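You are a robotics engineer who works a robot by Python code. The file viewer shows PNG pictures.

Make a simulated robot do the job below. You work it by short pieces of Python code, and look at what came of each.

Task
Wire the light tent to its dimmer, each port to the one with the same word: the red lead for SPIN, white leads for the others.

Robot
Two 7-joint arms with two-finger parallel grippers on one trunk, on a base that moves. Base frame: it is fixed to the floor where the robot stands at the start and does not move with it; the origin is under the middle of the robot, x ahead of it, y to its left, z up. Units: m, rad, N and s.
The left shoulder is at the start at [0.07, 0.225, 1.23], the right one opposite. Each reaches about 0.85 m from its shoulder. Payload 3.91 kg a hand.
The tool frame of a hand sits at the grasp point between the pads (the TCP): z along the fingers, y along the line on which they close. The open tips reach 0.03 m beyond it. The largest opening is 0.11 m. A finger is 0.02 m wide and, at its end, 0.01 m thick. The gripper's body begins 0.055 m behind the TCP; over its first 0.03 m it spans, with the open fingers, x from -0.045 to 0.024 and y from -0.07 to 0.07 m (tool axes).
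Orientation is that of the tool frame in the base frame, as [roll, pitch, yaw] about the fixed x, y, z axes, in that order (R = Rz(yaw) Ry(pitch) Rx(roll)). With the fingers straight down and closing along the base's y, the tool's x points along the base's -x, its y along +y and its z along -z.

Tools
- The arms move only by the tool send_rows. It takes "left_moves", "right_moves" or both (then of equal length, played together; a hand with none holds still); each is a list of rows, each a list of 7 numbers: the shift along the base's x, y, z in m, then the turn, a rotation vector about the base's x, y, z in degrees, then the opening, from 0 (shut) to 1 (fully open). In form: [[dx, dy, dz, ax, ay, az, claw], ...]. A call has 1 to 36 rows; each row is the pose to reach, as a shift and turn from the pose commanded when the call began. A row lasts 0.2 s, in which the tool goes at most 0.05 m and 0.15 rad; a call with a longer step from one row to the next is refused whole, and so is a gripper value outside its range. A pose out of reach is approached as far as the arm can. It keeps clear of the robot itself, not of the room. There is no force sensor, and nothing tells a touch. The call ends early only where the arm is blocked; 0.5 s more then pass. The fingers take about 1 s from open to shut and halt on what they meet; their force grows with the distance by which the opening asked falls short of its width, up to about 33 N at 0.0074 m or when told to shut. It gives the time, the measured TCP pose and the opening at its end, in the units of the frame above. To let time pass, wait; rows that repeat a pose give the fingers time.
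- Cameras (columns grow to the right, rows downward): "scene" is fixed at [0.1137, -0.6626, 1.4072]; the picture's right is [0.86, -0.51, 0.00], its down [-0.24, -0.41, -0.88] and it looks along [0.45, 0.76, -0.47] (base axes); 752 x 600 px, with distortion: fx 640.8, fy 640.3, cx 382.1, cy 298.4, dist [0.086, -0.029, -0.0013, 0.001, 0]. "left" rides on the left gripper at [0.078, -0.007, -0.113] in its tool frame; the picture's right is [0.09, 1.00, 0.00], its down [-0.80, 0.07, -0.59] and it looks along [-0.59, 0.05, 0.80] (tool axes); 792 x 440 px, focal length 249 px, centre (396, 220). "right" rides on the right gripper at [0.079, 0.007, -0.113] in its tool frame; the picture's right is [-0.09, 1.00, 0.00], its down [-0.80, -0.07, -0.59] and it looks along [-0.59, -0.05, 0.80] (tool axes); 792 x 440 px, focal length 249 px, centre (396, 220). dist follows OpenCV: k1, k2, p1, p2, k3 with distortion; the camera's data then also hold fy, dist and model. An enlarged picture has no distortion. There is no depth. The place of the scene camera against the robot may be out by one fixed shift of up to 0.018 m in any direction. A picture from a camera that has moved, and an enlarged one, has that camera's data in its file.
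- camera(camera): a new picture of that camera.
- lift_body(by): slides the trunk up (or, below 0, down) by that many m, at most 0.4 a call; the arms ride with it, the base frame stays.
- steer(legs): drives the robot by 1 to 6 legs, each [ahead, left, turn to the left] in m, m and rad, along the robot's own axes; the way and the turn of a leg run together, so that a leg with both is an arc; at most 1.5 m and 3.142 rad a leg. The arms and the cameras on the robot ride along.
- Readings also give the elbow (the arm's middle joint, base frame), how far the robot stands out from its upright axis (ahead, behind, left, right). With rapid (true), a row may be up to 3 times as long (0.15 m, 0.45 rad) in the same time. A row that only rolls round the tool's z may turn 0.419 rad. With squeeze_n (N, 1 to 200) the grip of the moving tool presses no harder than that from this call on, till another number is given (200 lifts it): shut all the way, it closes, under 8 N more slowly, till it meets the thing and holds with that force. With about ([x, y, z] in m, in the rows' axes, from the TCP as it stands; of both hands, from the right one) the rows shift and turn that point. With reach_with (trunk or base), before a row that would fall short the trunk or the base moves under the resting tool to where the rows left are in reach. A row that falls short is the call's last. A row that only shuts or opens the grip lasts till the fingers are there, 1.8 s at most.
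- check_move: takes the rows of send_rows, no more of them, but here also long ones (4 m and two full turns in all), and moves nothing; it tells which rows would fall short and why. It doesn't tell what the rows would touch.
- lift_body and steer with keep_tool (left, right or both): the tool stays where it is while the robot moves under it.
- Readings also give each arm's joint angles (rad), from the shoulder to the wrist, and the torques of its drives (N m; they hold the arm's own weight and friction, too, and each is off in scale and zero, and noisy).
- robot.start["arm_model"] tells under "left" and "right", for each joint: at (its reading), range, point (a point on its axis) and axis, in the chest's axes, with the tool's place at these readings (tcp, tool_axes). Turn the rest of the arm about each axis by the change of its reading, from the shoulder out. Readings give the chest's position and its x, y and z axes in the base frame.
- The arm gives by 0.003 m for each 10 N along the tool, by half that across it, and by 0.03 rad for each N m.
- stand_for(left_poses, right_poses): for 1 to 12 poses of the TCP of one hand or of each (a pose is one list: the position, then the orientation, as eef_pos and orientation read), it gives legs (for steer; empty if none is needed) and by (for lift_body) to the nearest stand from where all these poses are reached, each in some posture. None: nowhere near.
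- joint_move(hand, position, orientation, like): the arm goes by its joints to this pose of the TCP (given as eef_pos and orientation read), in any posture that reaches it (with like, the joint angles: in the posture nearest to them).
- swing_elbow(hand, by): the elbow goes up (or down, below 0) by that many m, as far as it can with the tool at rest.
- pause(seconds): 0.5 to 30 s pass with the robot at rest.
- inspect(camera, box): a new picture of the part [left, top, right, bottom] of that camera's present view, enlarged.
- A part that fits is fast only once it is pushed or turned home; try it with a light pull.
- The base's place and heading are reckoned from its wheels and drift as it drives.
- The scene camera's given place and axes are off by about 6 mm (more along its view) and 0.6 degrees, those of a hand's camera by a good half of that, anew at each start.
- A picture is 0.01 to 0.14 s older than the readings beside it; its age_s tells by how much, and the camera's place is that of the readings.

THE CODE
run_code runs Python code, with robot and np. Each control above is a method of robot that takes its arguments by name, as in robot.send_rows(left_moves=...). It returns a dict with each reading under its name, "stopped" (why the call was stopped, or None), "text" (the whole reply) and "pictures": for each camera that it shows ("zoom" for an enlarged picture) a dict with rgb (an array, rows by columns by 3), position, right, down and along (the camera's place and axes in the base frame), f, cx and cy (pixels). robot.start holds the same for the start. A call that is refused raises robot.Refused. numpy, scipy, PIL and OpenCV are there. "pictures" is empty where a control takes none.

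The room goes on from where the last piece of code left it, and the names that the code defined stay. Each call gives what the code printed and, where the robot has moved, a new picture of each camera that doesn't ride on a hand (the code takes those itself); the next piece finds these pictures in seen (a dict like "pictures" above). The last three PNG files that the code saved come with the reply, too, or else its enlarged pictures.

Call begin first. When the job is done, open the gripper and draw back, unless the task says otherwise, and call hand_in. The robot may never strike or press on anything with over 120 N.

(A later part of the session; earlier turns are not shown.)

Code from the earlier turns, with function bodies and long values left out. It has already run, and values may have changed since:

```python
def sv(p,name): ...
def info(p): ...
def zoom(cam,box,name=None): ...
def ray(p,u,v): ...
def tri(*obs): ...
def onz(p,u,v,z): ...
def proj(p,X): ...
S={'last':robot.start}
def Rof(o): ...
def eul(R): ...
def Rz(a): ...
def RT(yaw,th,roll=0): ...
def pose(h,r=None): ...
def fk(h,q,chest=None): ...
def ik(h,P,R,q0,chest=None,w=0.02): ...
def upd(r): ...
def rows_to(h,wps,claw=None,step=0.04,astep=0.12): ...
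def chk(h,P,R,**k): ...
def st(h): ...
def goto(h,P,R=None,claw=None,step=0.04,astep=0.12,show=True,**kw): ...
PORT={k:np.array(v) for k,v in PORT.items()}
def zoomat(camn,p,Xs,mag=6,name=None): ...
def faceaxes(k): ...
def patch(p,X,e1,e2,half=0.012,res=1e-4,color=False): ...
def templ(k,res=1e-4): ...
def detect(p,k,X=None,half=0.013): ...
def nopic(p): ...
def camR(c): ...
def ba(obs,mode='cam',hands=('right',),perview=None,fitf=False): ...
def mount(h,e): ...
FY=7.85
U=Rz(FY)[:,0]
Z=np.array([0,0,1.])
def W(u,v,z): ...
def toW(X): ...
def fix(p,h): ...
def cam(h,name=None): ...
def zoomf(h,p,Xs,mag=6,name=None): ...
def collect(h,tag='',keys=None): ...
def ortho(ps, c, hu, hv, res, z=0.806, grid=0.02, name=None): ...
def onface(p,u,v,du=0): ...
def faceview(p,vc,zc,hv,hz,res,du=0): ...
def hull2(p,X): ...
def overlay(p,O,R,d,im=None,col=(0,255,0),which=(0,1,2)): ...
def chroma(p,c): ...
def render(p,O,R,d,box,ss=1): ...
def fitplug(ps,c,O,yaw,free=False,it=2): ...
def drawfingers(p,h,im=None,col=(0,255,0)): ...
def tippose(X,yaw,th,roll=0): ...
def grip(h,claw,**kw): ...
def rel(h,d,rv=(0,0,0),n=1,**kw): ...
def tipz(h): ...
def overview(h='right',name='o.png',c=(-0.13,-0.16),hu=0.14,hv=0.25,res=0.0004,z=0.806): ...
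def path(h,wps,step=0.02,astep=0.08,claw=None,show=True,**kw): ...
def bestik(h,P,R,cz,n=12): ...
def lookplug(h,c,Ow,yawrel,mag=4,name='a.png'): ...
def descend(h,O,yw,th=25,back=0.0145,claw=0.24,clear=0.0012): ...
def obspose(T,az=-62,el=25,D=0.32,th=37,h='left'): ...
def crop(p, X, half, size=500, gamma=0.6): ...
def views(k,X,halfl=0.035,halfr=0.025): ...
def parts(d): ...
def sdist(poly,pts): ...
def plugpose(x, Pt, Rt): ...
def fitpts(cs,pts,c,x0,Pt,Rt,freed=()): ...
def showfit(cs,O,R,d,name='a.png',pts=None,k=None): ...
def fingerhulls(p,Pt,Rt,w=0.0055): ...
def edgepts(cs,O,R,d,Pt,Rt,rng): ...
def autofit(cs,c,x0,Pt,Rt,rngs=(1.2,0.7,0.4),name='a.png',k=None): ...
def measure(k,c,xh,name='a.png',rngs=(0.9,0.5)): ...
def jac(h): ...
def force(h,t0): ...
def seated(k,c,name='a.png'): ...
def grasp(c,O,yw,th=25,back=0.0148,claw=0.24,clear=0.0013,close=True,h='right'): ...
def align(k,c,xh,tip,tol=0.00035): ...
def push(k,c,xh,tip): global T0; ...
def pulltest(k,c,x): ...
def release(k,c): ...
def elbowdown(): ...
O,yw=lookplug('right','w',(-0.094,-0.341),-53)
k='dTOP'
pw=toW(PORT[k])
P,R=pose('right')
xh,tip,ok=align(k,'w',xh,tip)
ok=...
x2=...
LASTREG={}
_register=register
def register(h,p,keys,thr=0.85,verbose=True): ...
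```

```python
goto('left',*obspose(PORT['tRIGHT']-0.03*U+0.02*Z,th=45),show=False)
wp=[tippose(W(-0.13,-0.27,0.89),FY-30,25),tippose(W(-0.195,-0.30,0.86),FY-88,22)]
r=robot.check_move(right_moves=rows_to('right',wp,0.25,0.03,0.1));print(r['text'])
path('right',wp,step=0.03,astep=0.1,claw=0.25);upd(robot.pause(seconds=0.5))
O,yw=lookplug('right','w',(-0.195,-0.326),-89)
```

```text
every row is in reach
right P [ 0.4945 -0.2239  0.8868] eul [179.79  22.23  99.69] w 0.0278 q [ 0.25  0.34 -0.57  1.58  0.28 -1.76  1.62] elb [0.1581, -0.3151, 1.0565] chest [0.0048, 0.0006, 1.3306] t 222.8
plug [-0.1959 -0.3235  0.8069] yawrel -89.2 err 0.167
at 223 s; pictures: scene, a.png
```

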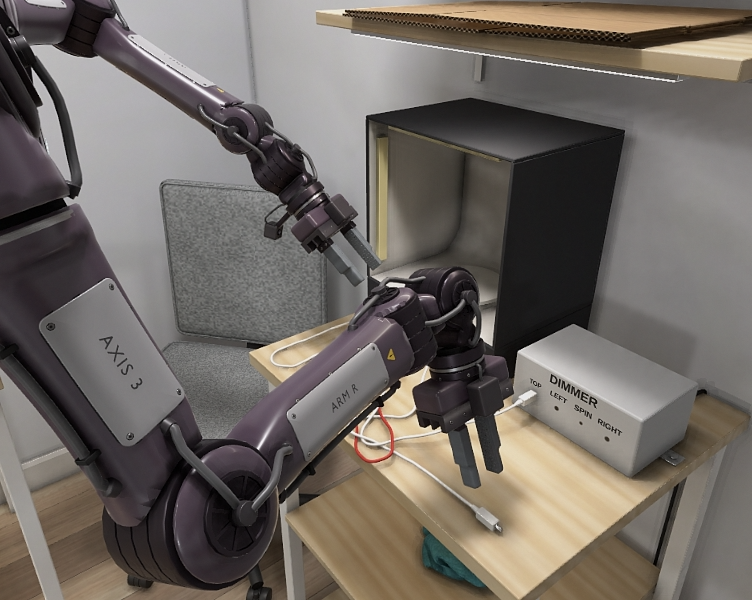

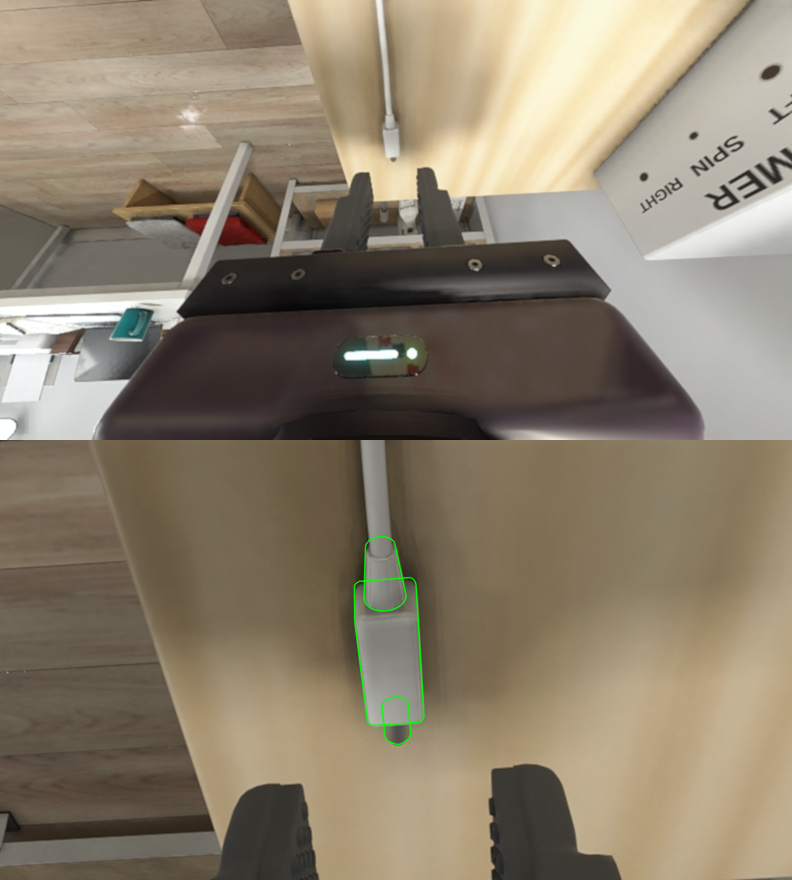

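```python
grasp('w',O,yw,th=25,back=0.0135,clear=0.0016)
k='dRIGHT';pw=toW(PORT[k])
P,R=pose('right')
path('right',[(P+[0,0,0.02],R),tippose(W(-0.13,-0.33,0.845),FY-45,25),tippose(W(-0.07,pw[1],0.845),FY-10,25)],step=0.012)
print(S['last']['right_joint torques'])
r=chk('left',*obspose(PORT[k]-0.02*U,th=45))
z=zoom('scene',[320,320,640,540],'b.png')
```

```text
refit [-0.1962 -0.3237  0.8069] -89.5 0.179
tipz 0.8022
right P [ 0.4939 -0.2319  0.8342] eul [179.79  24.75  98.32] w 0.0112 q [ 0.26  0.33 -0.64  1.43  0.3  -1.63  1.67] elb [0.1607, -0.3113, 1.0563] chest [0.0048, 0.0007, 1.3307] t 227.7
right P [ 0.6124 -0.2499  0.8717] eul [179.98  24.87 178.25] w 0.0112 q [ 0.33  0.28 -0.15  1.32 -0.56 -1.1   0.72] elb [0.1832, -0.3049, 1.0603] chest [0.0055, 0.0016, 1.3307] t 232.1
[12.3, 3.73, 2.43, 8.74, 0.53, 0.23, -0.24]
every row is in reach
at 232 s; pictures: scene, a.png, b.png
```

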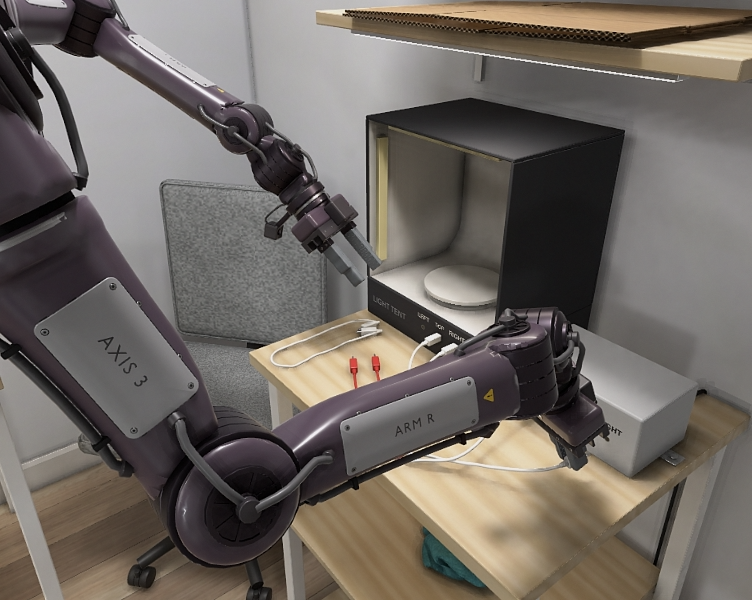

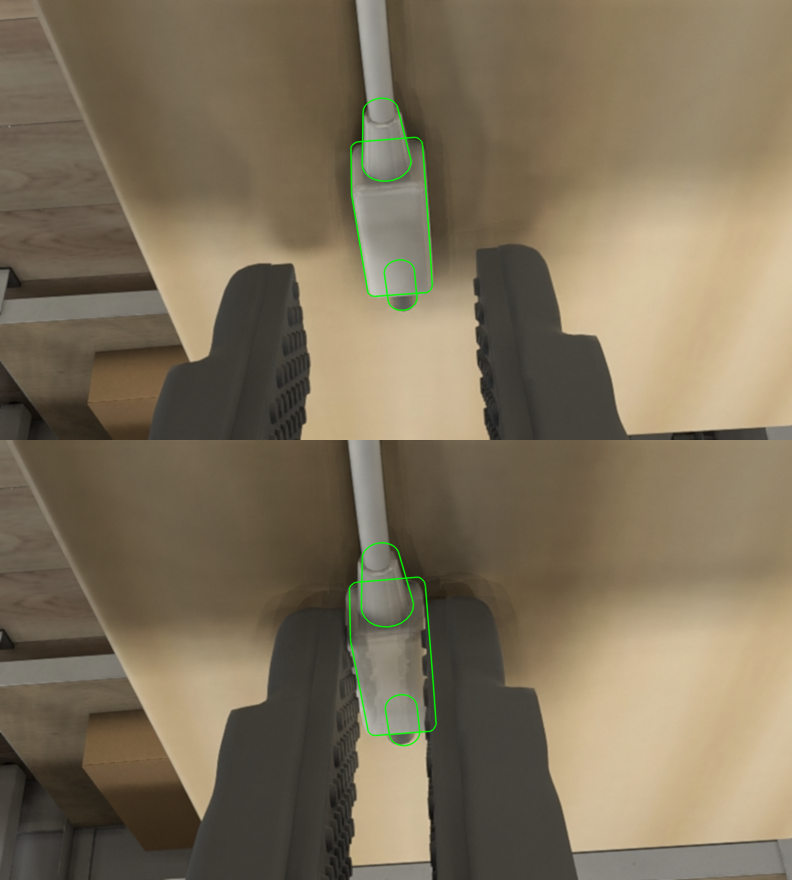

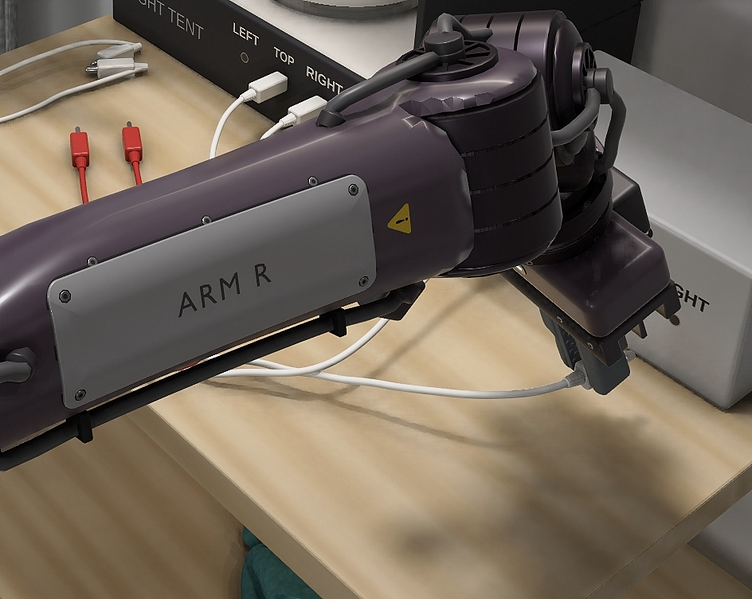

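```python
pl=cam('left');z=zoomf('left',pl,[W(-0.17,-0.14,0.81)],2.2)
c_=crop(z,W(-0.16,-0.14,0.81),0.15,(900,500),gamma=1);sv(c_,'c.png')
path('right',[tippose(W(-0.045,pw[1],0.842),FY,25)],step=0.008)
print(S['last']['right_joint torques'])
goto('left',*obspose(PORT[k]-0.02*U,th=45),claw=0.5,step=0.03)
upd(robot.pause(seconds=0.5))
xh,tip,ax=measure(k,'w',np.array([15.5,-0.3,0,0,0,-0.5]),'b.png',rngs=(2,1.2,0.7,0.4))
pl=cam('left','l.png')
```

```text
right P [ 0.6371 -0.2499  0.8695] eul [ 179.85   25.21 -172.75] w 0.0112 q [ 0.43  0.28 -0.14  1.17 -0.65 -1.01  0.61] elb [0.207, -0.3028, 1.0786] chest [0.0058, 0.0016, 1.3307] t 233.4
[13.56, 4.12, 1.79, 8.63, 0.52, 0.2, -0.18]
left P [ 0.5931 -0.1163  0.9517] eul [-179.85   44.92  125.76] w 0.0553 q [ 1.34  0.22 -1.88  1.28 -0.37 -0.17  1.58] elb [0.358, 0.2732, 1.2579] chest [0.0072, -0.0011, 1.3285] t 235.8
left reg ['dLEFT', 'dSPIN', 'dRIGHT'] [ 0.37  1.22 -0.6   1.68  0.3   0.37] res 0.01
right reg ['dLEFT', 'dSPIN', 'tSPIN'] [ 0.42 -0.58  0.22 -0.79 -0.4   0.65] res 0.01
inhand [17.03 -0.39 -2.01  0.23  1.25 -0.16] n 106 med res 0.1
tip-port mm (u,v,z) [-19.22  -2.92   0.81] axis yaw,pitch up [-0.2  -1.14]
tq [14.16, 3.89, 2.21, 8.36, 0.37, 0.27, -0.22]
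at 236 s; pictures: scene, c.png, b.png, l.png
```

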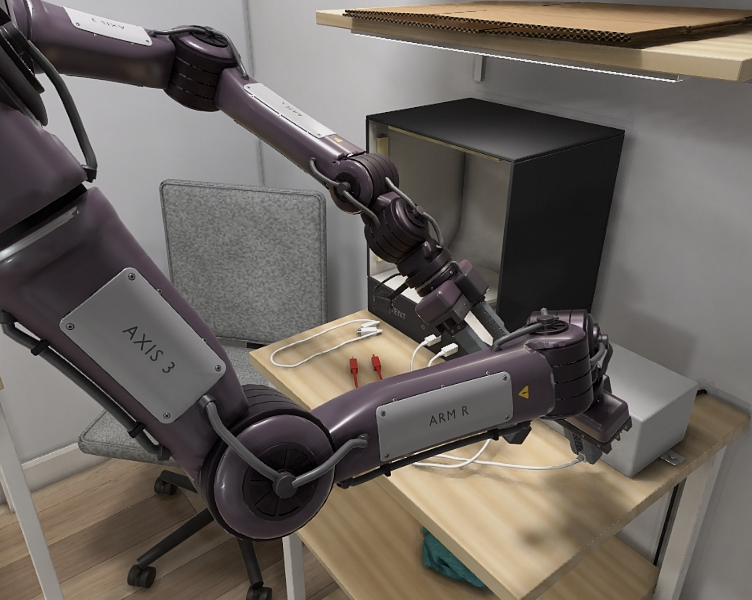

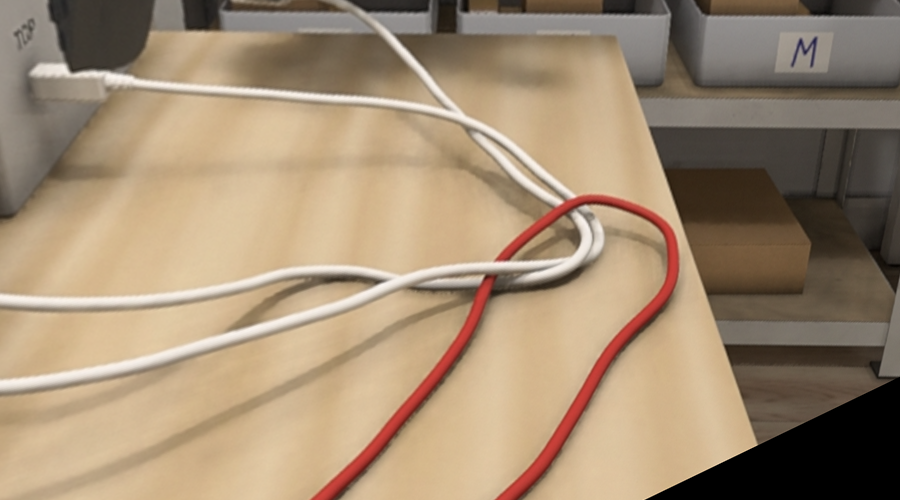

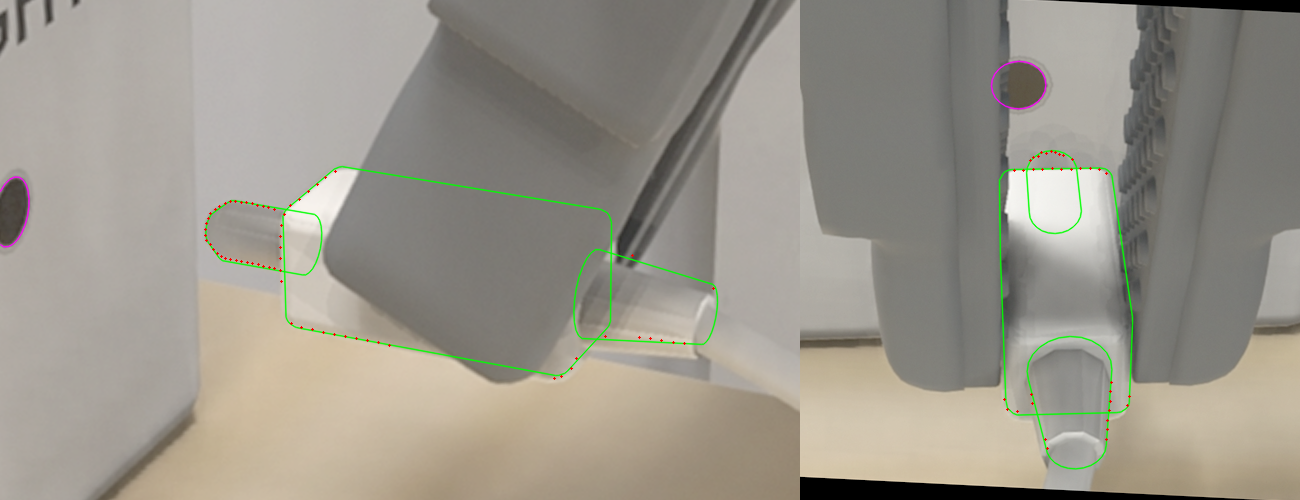

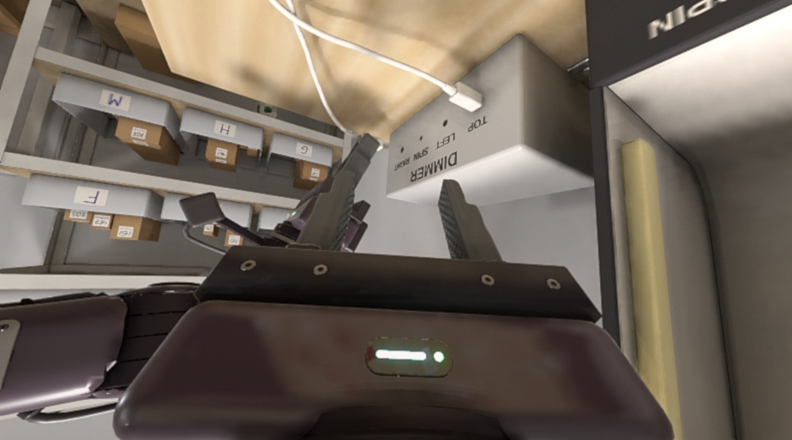

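```python
xh,tip,ax=measure(k,'w',np.array([17.0,-0.3,-2.2,0,-0.3,-0.5]),'c.png',rngs=(0.8,0.5,0.4))
xh,tip,ok=align(k,'w',xh,tip)
if ok: x2,ok=push(k,'w',xh,tip)
print(ok)
if ok: x2=pulltest(k,'w',x2)
```

```text
left reg ['dLEFT', 'dSPIN', 'dRIGHT'] [ 0.36  1.22 -0.6   1.69  0.3   0.37] res 0.01
right reg ['dLEFT', 'dSPIN', 'tSPIN'] [ 0.42 -0.58  0.22 -0.79 -0.4   0.66] res 0.01
inhand [17.21 -0.5  -2.11  2.19 -0.23 -0.39] n 125 med res 0.123
tip-port mm (u,v,z) [-19.04  -3.07   0.96] axis yaw,pitch up [-0.44  0.34]
tq [14.16, 3.89, 2.21, 8.36, 0.37, 0.27, -0.22]
left reg ['dLEFT', 'dSPIN', 'dRIGHT'] [ 0.38  1.16 -0.56  1.82  0.29  0.16] res 0.01
right reg ['dLEFT', 'dSPIN', 'tSPIN'] [ 0.24 -0.68 -0.78 -1.36  0.23  0.54] res 0.02
inhand [17.27 -0.33 -2.17  0.01 -0.21 -0.23] n 128 med res 0.078
tip-port mm (u,v,z) [-3.6   2.    0.28] axis yaw,pitch up [-0.29  0.28]
tq [14.82, 3.64, 1.88, 8.3, 0.41, 0.31, -0.26]
left reg ['dLEFT', 'dSPIN', 'dRIGHT'] [ 0.41  1.16 -0.54  2.02  0.28 -0.09] res 0.01
right reg ['dLEFT', 'dSPIN', 'tSPIN'] [-0.26 -0.42 -0.22 -0.99  0.13  1.13] res 0.02
inhand [17.01 -0.27 -2.01 -0.04 -0.28 -0.11] n 123 med res 0.076
tip-port mm (u,v,z) [-1.89 -0.43 -0.25] axis yaw,pitch up [-0.13  0.37]
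tq [14.38, 4.2, 1.93, 8.51, 0.44, 0.31, -0.21]
left reg ['dLEFT', 'dSPIN', 'dRIGHT'] [ 0.39  1.19 -0.55  1.85  0.28  0.01] res 0.01
right reg ['dLEFT', 'dSPIN', 'tSPIN'] [-0.23 -0.43 -0.28 -0.99  0.15  1.1 ] res 0.02
inhand [17.01 -0.25 -2.01 -0.01 -0.36 -0.06] n 123 med res 0.074
tip-port mm (u,v,z) [-1.97 -0.4  -0.3 ] axis yaw,pitch up [-0.08  0.44]
tq [14.4, 3.75, 2.06, 8.72, 0.44, 0.33, -0.2]
left reg ['dLEFT', 'dSPIN'] [ 0.36  1.06 -0.7   1.63  0.36  0.41] res 0.01
right reg ['dLEFT', 'dSPIN', 'tSPIN'] [-1.34 -0.82  0.19 -0.73  0.26  1.53] res 0.02
inhand [16.95 -0.26 -1.93  0.06 -0.29 -0.11] n 125 med res 0.079
tip-port mm (u,v,z) [-0.86  0.13  0.41] axis yaw,pitch up [-0.1   0.37]
tq [14.38, 3.83, 1.73, 8.67, 0.43, 0.32, -0.22]
left reg ['dLEFT', 'dSPIN', 'dRIGHT'] [ 0.33  1.19 -0.57  1.79  0.32 -0.05] res 0.01
right reg ['dLEFT', 'dSPIN', 'tSPIN'] [-0.95  0.9  -0.17 -0.79  0.3   1.52] res 0.02
inhand [16.92 -0.26 -1.94  0.01 -0.25 -0.09] n 122 med res 0.076
tip-port mm (u,v,z) [-2.71  0.29  0.33] axis yaw,pitch up [-0.09  0.32]
tq [15.1, 3.56, 1.89, 8.1, 0.42, 0.31, -0.24]
left reg ['dLEFT', 'dSPIN'] [ 0.2   0.13 -0.39  0.89  0.24  0.1 ] res 0.01
right reg ['dLEFT', 'dSPIN', 'tSPIN'] [-0.36  0.86 -0.53  0.24  0.45 -1.19] res 0.02
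inhand [16.73 -0.27 -1.87 -0.02 -0.34 -0.12] n 119 med res 0.1
tip-port mm (u,v,z) [ 2.61  0.06 -0.01] axis yaw,pitch up [-0.07  0.18]
tq [16.41, 3.83, 2.09, 8.73, 0.8, 0.74, -0.19]
  depth 2.61 F [ 3.  -0.6 -0.2]
left reg ['dLEFT', 'dSPIN'] [ 0.16  0.17 -0.3   0.82  0.2   0.01] res 0.01
right reg ['dLEFT', 'dSPIN', 'tSPIN'] [ 0.45  0.46  0.47 -0.2  -0.51  0.82] res 0.02
inhand [17.06  0.03 -1.98  0.04 -0.61  0.55] n 107 med res 0.065
tip-port mm (u,v,z) [4.69 0.36 0.17] axis yaw,pitch up [0.58 0.22]
tq [17.58, 3.44, 2.11, 9.3, 1.27, 1.33, -0.22]
  depth 4.69 F [ 7.6 -0.9 -1.7]
left reg ['dLEFT', 'dSPIN'] [ 0.19  0.14 -0.33  0.76  0.2   0.12] res 0.01
right reg ['dLEFT', 'dSPIN', 'tSPIN'] [-1.38 -0.35 -0.04  0.78  0.6   0.61] res 0.01
inhand [16.94 -0.08 -1.93  0.07 -0.53  0.2 ] n 95 med res 0.08
tip-port mm (u,v,z) [8.83 0.21 0.12] axis yaw,pitch up [0.31 0.2 ]
tq [17.23, 3.72, 2.28, 9.12, 1.25, 1.18, -0.17]
  depth 8.83 F [ 6.8 -1.3 -1.6]
left reg ['dLEFT', 'dSPIN'] [ 0.02  0.42 -0.39  1.46  0.39 -0.54] res 0.02
right reg ['dLEFT', 'dSPIN', 'tSPIN'] [-0.47  0.11 -0.42  1.23  0.59  0.01] res 0.02
inhand [17.04 -0.13 -2.01  0.05 -0.52  0.07] n 95 med res 0.101
tip-port mm (u,v,z) [9.49 0.09 0.09] axis yaw,pitch up [0.23 0.08]
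tq [19.27, 3.76, 2.87, 9.34, 1.67, 1.79, -0.19]
  depth 9.49 F [11.2 -1.9 -2.5]
left reg ['dLEFT', 'dSPIN'] [-0.23  0.45 -0.31  1.28  0.46 -0.9 ] res 0.02
right reg ['dLEFT', 'dSPIN', 'tSPIN'] [-0.27  0.38 -0.54 -0.34  0.35 -0.27] res 0.01
inhand [16.91 -0.11 -1.86  0.06 -0.72  0.09] n 94 med res 0.119
tip-port mm (u,v,z) [9.54 0.16 0.05] axis yaw,pitch up [ 0.34 -0.18]
tq [21.33, 3.09, 3.11, 10.36, 2.26, 2.52, -0.22]
  depth 9.54 F [16.3 -2.4 -3.2]
True
left reg ['dLEFT', 'dSPIN'] [-0.5   0.86 -1.24  0.72  0.99  0.23] res 0.01
right reg ['dLEFT', 'dSPIN', 'tSPIN'] [-0.34  0.17 -0.42 -0.63  0.28  0.83] res 0.02
inhand [17.11 -0.15 -2.07 -0.01 -0.34  0.09] n 95 med res 0.099
tip-port mm (u,v,z) [ 9.56  0.07 -0.01] axis yaw,pitch up [0.06 0.59]
tq [13.21, 4.29, 1.82, 8.09, 0.14, -0.27, -0.17]
  pull F [-4.2 -0.2  1.4]
at 254 s; pictures: scene, c.png, a.png, b.png
```

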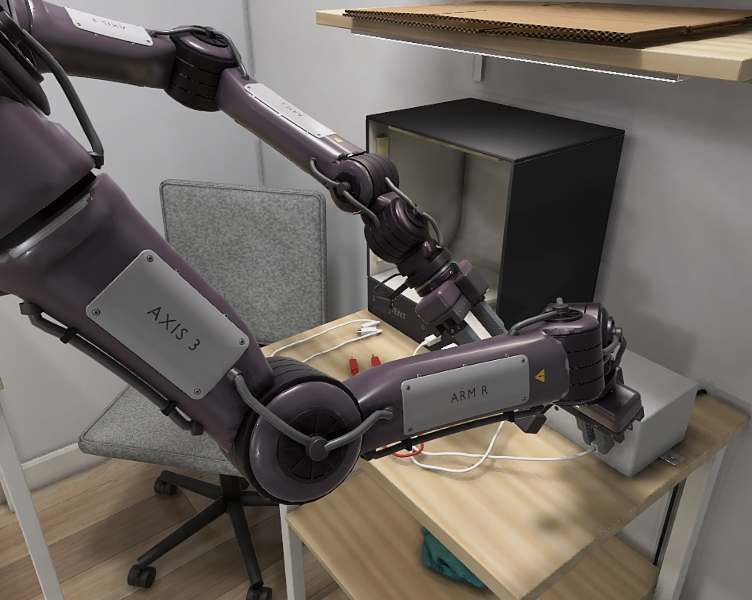

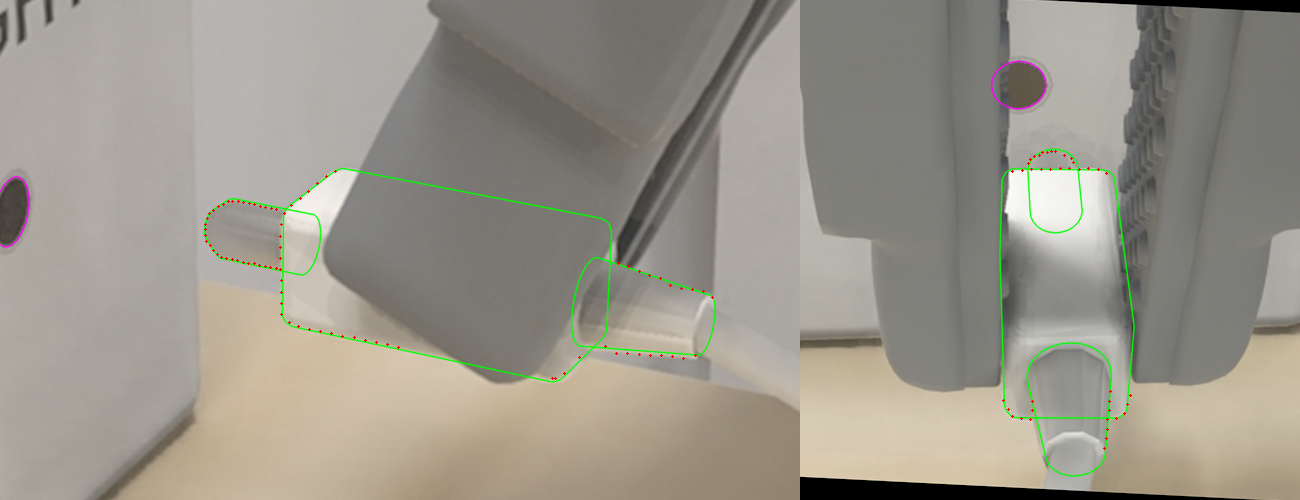

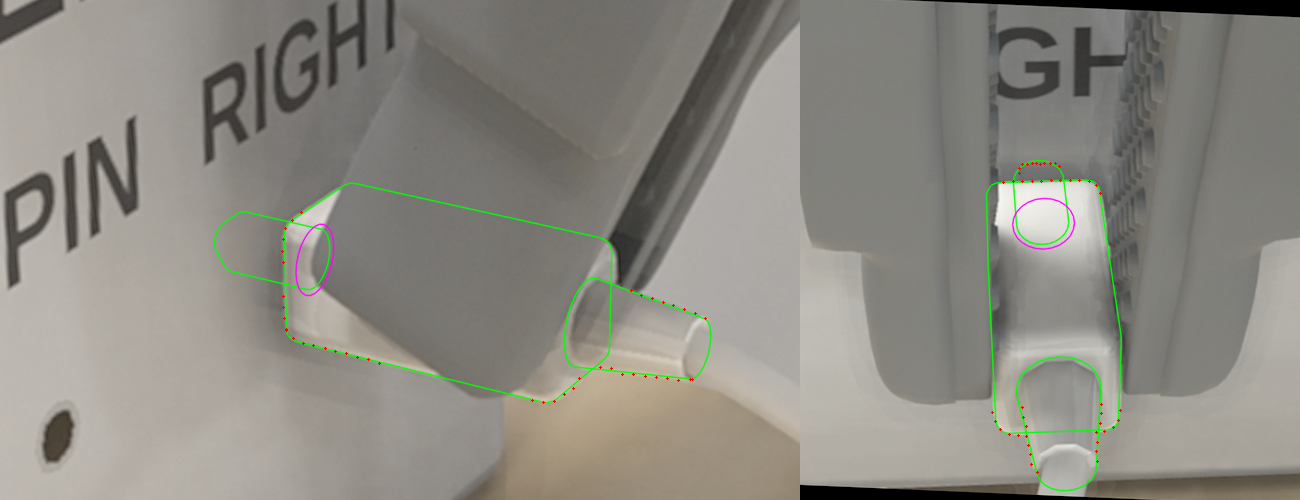

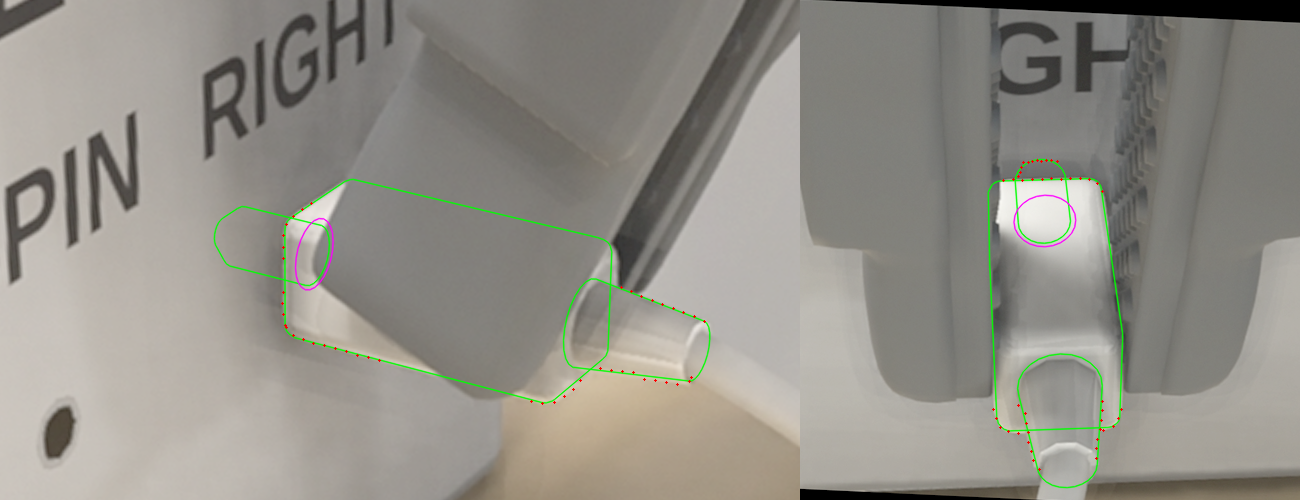

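```python
release(k,'w')
goto('left',*obspose(PORT['tRIGHT']-0.03*U+0.02*Z,th=45),show=False)
goto('left',*tippose(W(-0.17,0.24,0.97),FY-55,30),show=False)
goto('right',W(-0.17,-0.15,0.96),RT(FY+15,5),claw=1.0)
_=overview(c=(-0.13,-0.12),hu=0.15)
```

```text
right P [ 0.6659 -0.2458  0.8681] eul [ 179.79   25.15 -172.23] w 0.0219 q [ 0.54  0.25 -0.18  1.02 -0.61 -0.98  0.56] elb [0.2328, -0.2957, 1.0865] chest [0.0069, -0.0016, 1.3291] t 256.5
left reg ['dLEFT', 'dSPIN'] [-0.74  0.92 -1.1   0.98  1.09 -0.42] res 0.01
right P [ 0.5013 -0.0836  0.9592] eul [-179.98    5.27 -157.33] w 0.1097 q [ 1.49  0.45 -1.81  1.56 -1.23 -0.13  2.28] elb [0.3456, -0.3389, 1.305] chest [0.0051, 0.0029, 1.3287] t 267.9
at 268 s; pictures: scene, b.png, r.png, o.png
```

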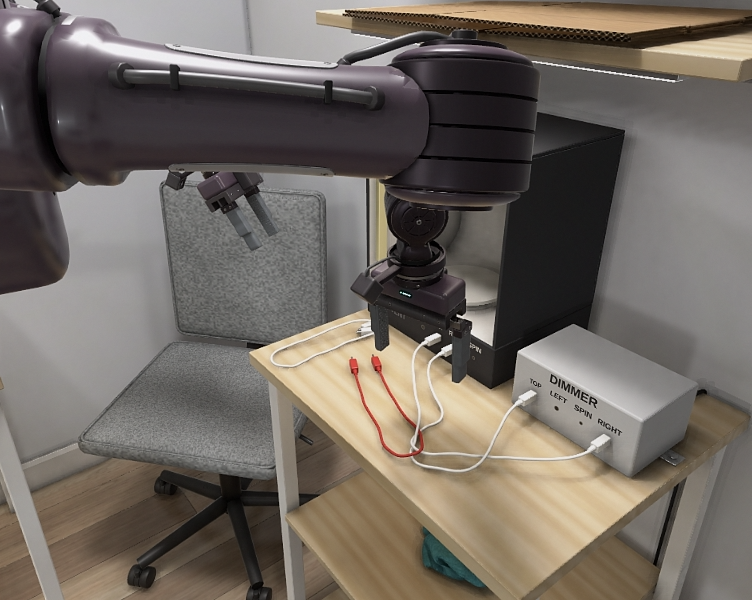

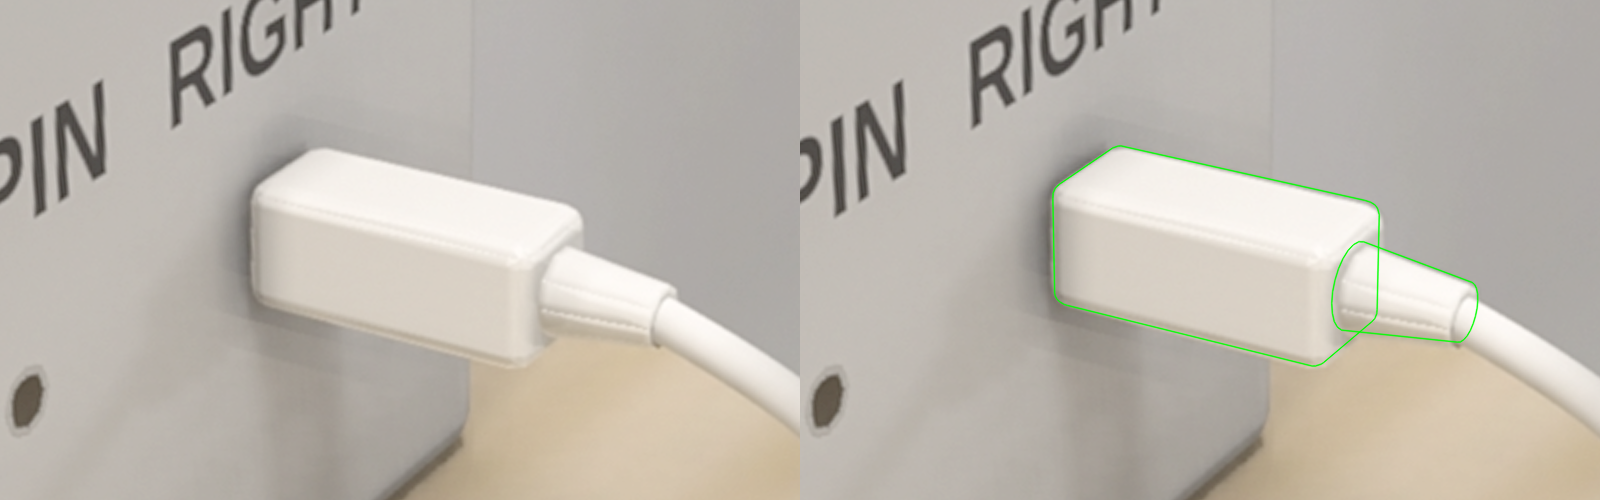

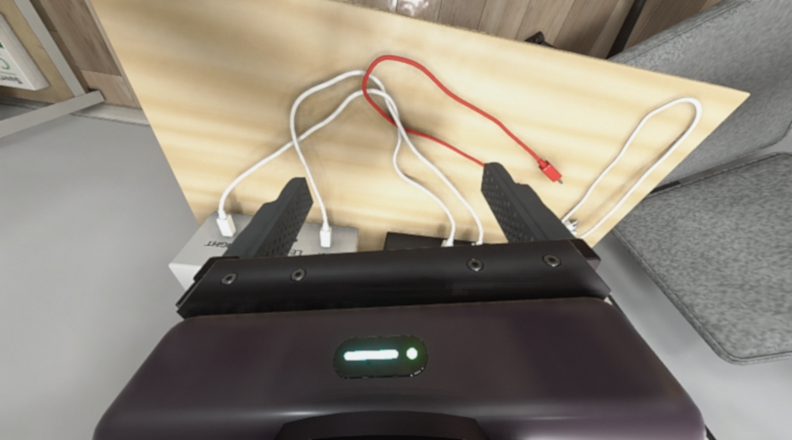

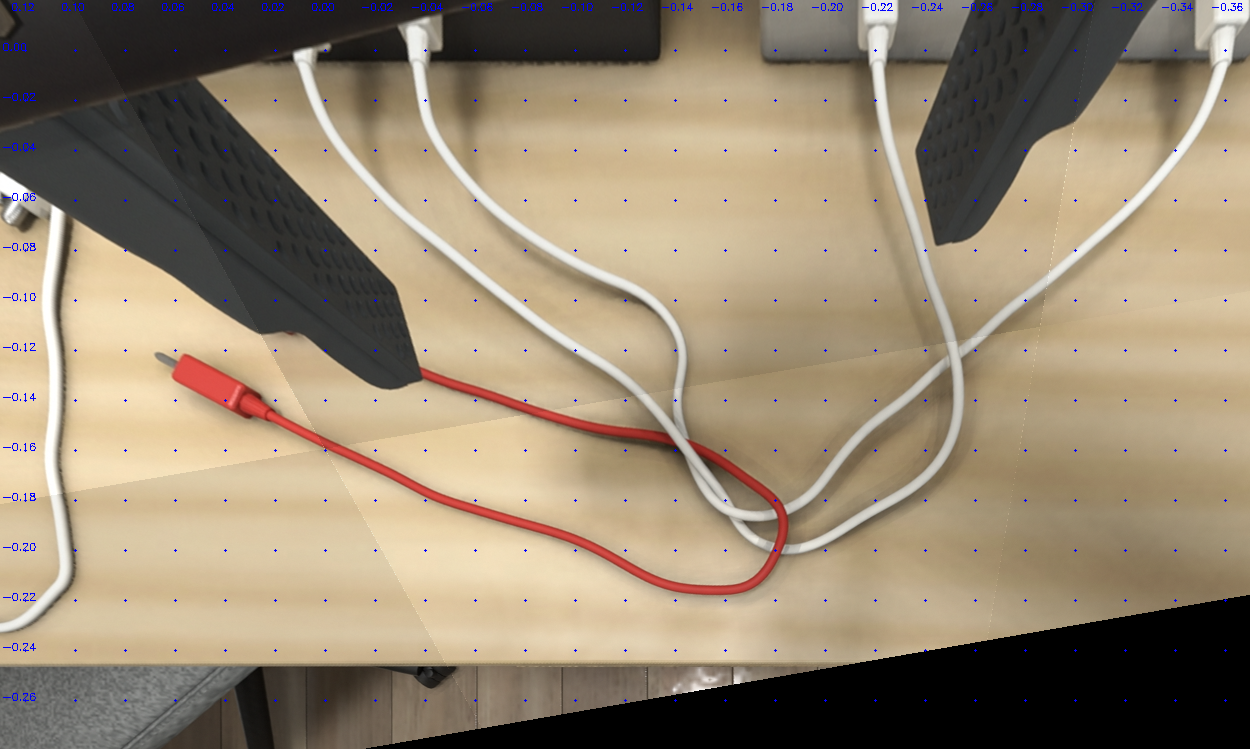

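```python
goto('right',*tippose(W(-0.11,0.008,0.865),FY+58,24),claw=0.25,step=0.03);upd(robot.pause(seconds=0.5))
p=cam('right');z=zoomf('right',p,[W(-0.1,0.025,0.807)],3)
ortho([p,z],(-0.11,0.02),0.06,0.07,0.0002,z=0.807,grid=0.01,name='o.png')
O,yw=lookplug('right','r',(-0.091,0.036),58)
```

```text
right P [0.5349 0.0697 0.8923] eul [-179.91   23.84 -113.96] w 0.027 q [ 1.37  0.16 -1.94  1.23 -0.71 -0.04  1.5 ] elb [0.3574, -0.2539, 1.2598] chest [0.0051, 0.0029, 1.3285] t 269.8
plug [-0.0951  0.0376  0.8069] yawrel 65.3 err 0.178
at 270 s; pictures: scene, o.png, a.png
```

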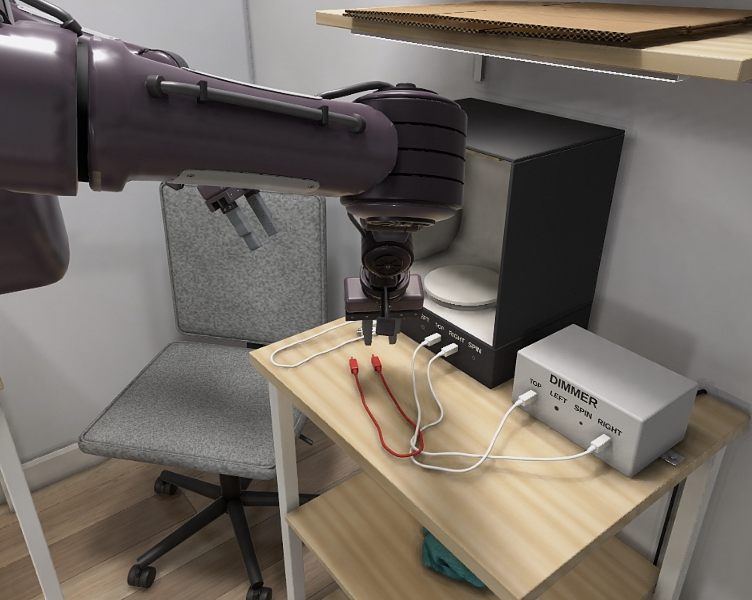

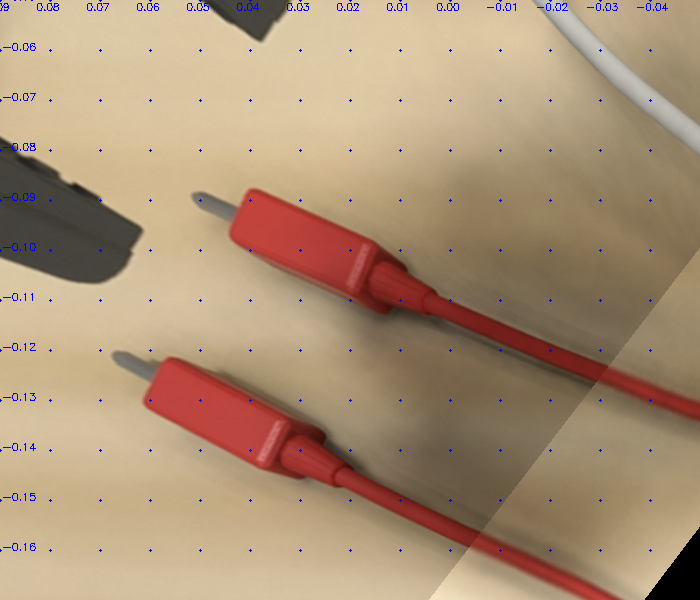

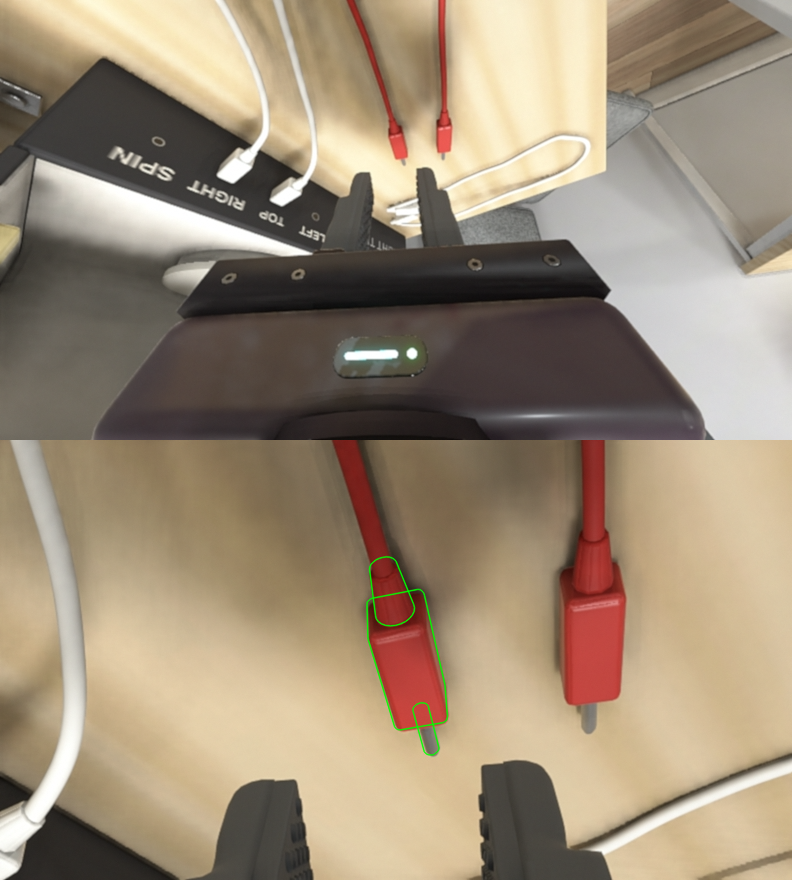

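```python
grasp('r',O,yw,th=25,back=0.0138,clear=0.0012)
P,R=pose('right')
path('right',[(P+[0,0,0.025],R),tippose(W(-0.09,-0.03,0.88),FY+45,25),tippose(W(-0.07,-0.12,0.895),FY+10,25),tippose(W(-0.07,-0.2,0.89),FY,25)],step=0.014)
goto('left',*tippose(W(-0.16,0.08,0.94),FY-75,42),show=False)
pl=cam('left');z=zoomf('left',pl,[W(-0.14,-0.16,0.83)],2.5)
c_=crop(z,W(-0.14,-0.16,0.83),0.15,(900,500),gamma=1);sv(c_,'c.png')
```

```text
refit [-0.0961  0.0349  0.8069] 65.4 0.185
tipz 0.8038
right P [0.5414 0.0864 0.8361] eul [ 179.85   24.92 -106.57] w 0.0108 q [ 1.25  0.03 -2.    0.95 -0.61  0.1   1.3 ] elb [0.3514, -0.2161, 1.2245] chest [0.0052, 0.0033, 1.3285] t 274.8
right P [ 0.5938 -0.1188  0.9166] eul [-179.97   25.27 -172.12] w 0.0109 q [ 1.32  0.54 -1.76  1.43 -0.86 -0.46  2.2 ] elb [0.3276, -0.3624, 1.2583] chest [0.0051, 0.0019, 1.3301] t 279.5
at 282 s; pictures: scene, a.png, c.png
```

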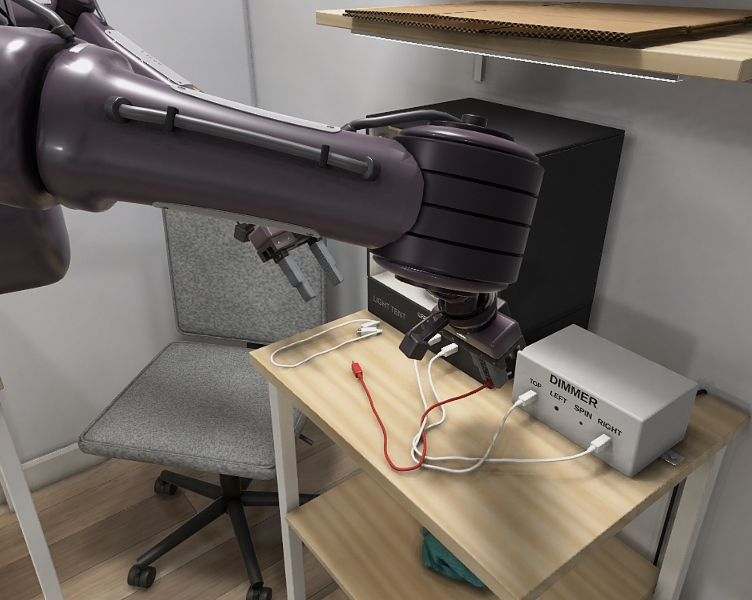

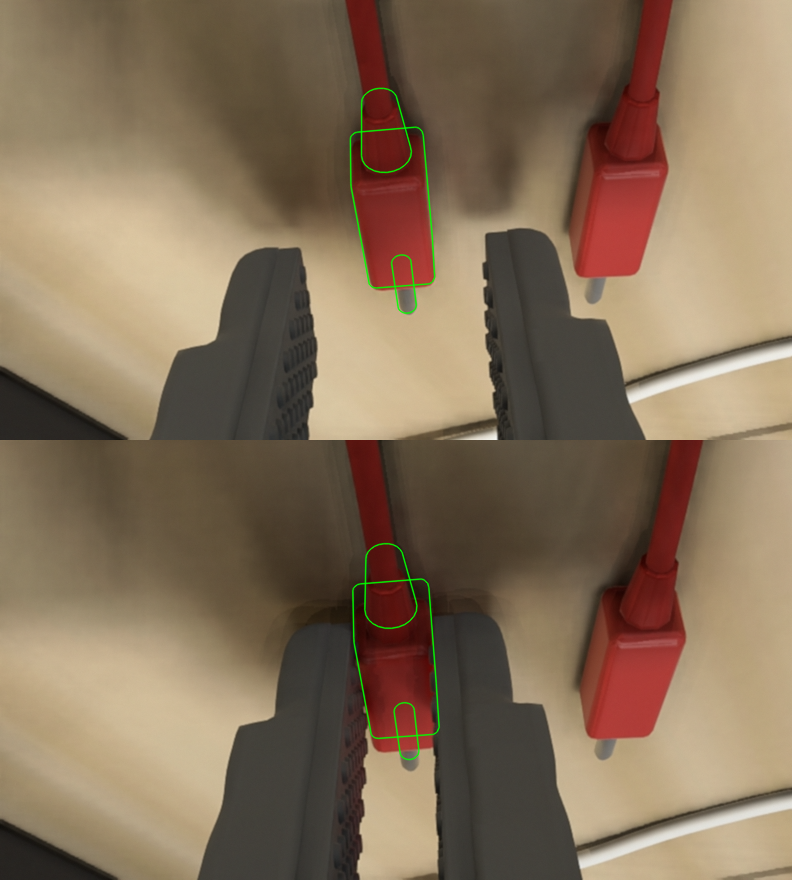

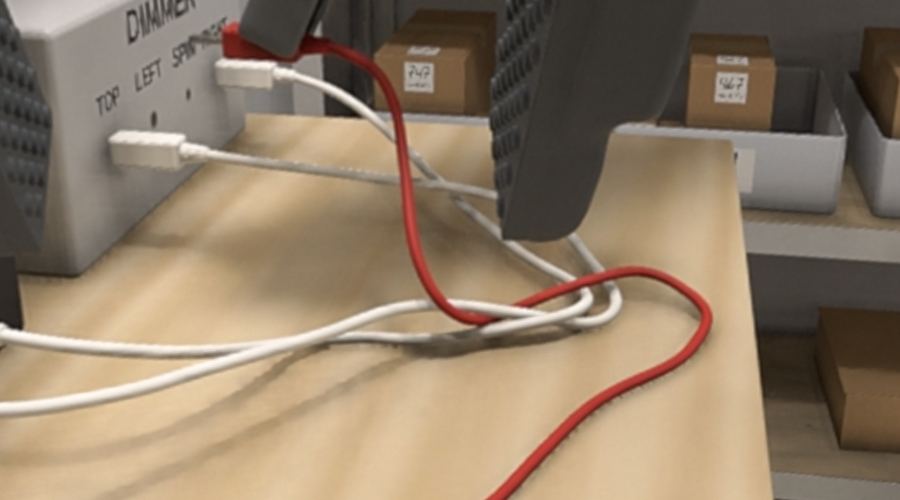

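```python
k='dSPIN';pw=toW(PORT[k])
print(S['last']['right_joint torques'])
path('right',[tippose(W(-0.058,-0.275,0.875),FY,25),tippose(W(-0.052,pw[1],0.86),FY,25),tippose(W(-0.05,pw[1],0.843),FY,25)],step=0.008)
print(S['last']['right_joint torques'])
pl=cam('left');z=zoomf('left',pl,[W(-0.14,-0.18,0.83)],2.5)
c_=crop(z,W(-0.14,-0.18,0.83),0.15,(900,500),gamma=1);sv(c_,'c.png')
goto('left',*obspose(PORT[k]-0.02*U,th=45),claw=0.5,step=0.03)
upd(robot.pause(seconds=0.5))
xh,tip,ax=measure(k,'r',np.array([17,-0.3,-1,0,0,-0.3]),'b.png',rngs=(2,1.2,0.7,0.4))
```

```text
[16.03, 2.14, 7.02, 1.67, 0.66, -0.31, -0.22]
right P [ 0.6266 -0.2122  0.8712] eul [ 179.62   24.69 -172.46] w 0.0108 q [ 1.28  0.62 -1.83  1.23 -0.69 -0.27  1.98] elb [0.3126, -0.3854, 1.2507] chest [0.006, 0.0004, 1.3263] t 285.5
[16.85, 3.33, 6.64, 0.94, 0.7, -0.34, -0.21]
left P [ 0.5867 -0.0754  0.9509] eul [-179.74   44.69  125.59] w 0.0553 q [ 1.36  0.34 -1.91  1.38 -0.34 -0.16  1.55] elb [0.3488, 0.3047, 1.2592] chest [0.0074, -0.0028, 1.331] t 287.7
left reg ['dLEFT', 'dSPIN'] [-0.19  0.21 -0.69  0.7   0.59  0.04] res 0.0
right reg ['dLEFT', 'tSPIN'] [ 1.07 -0.02 -1.24 -0.63  0.3  -1.25] res 0.0
inhand [17.79 -0.23 -2.41 -0.01 -0.1  -0.25] n 146 med res 0.073
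tip-port mm (u,v,z) [-19.28  -3.01   1.43] axis yaw,pitch up [-0.47 -0.17]
tq [16.81, 2.68, 6.17, 0.73, 0.78, -0.22, -0.21]
at 288 s; pictures: scene, c.png, b.png
```

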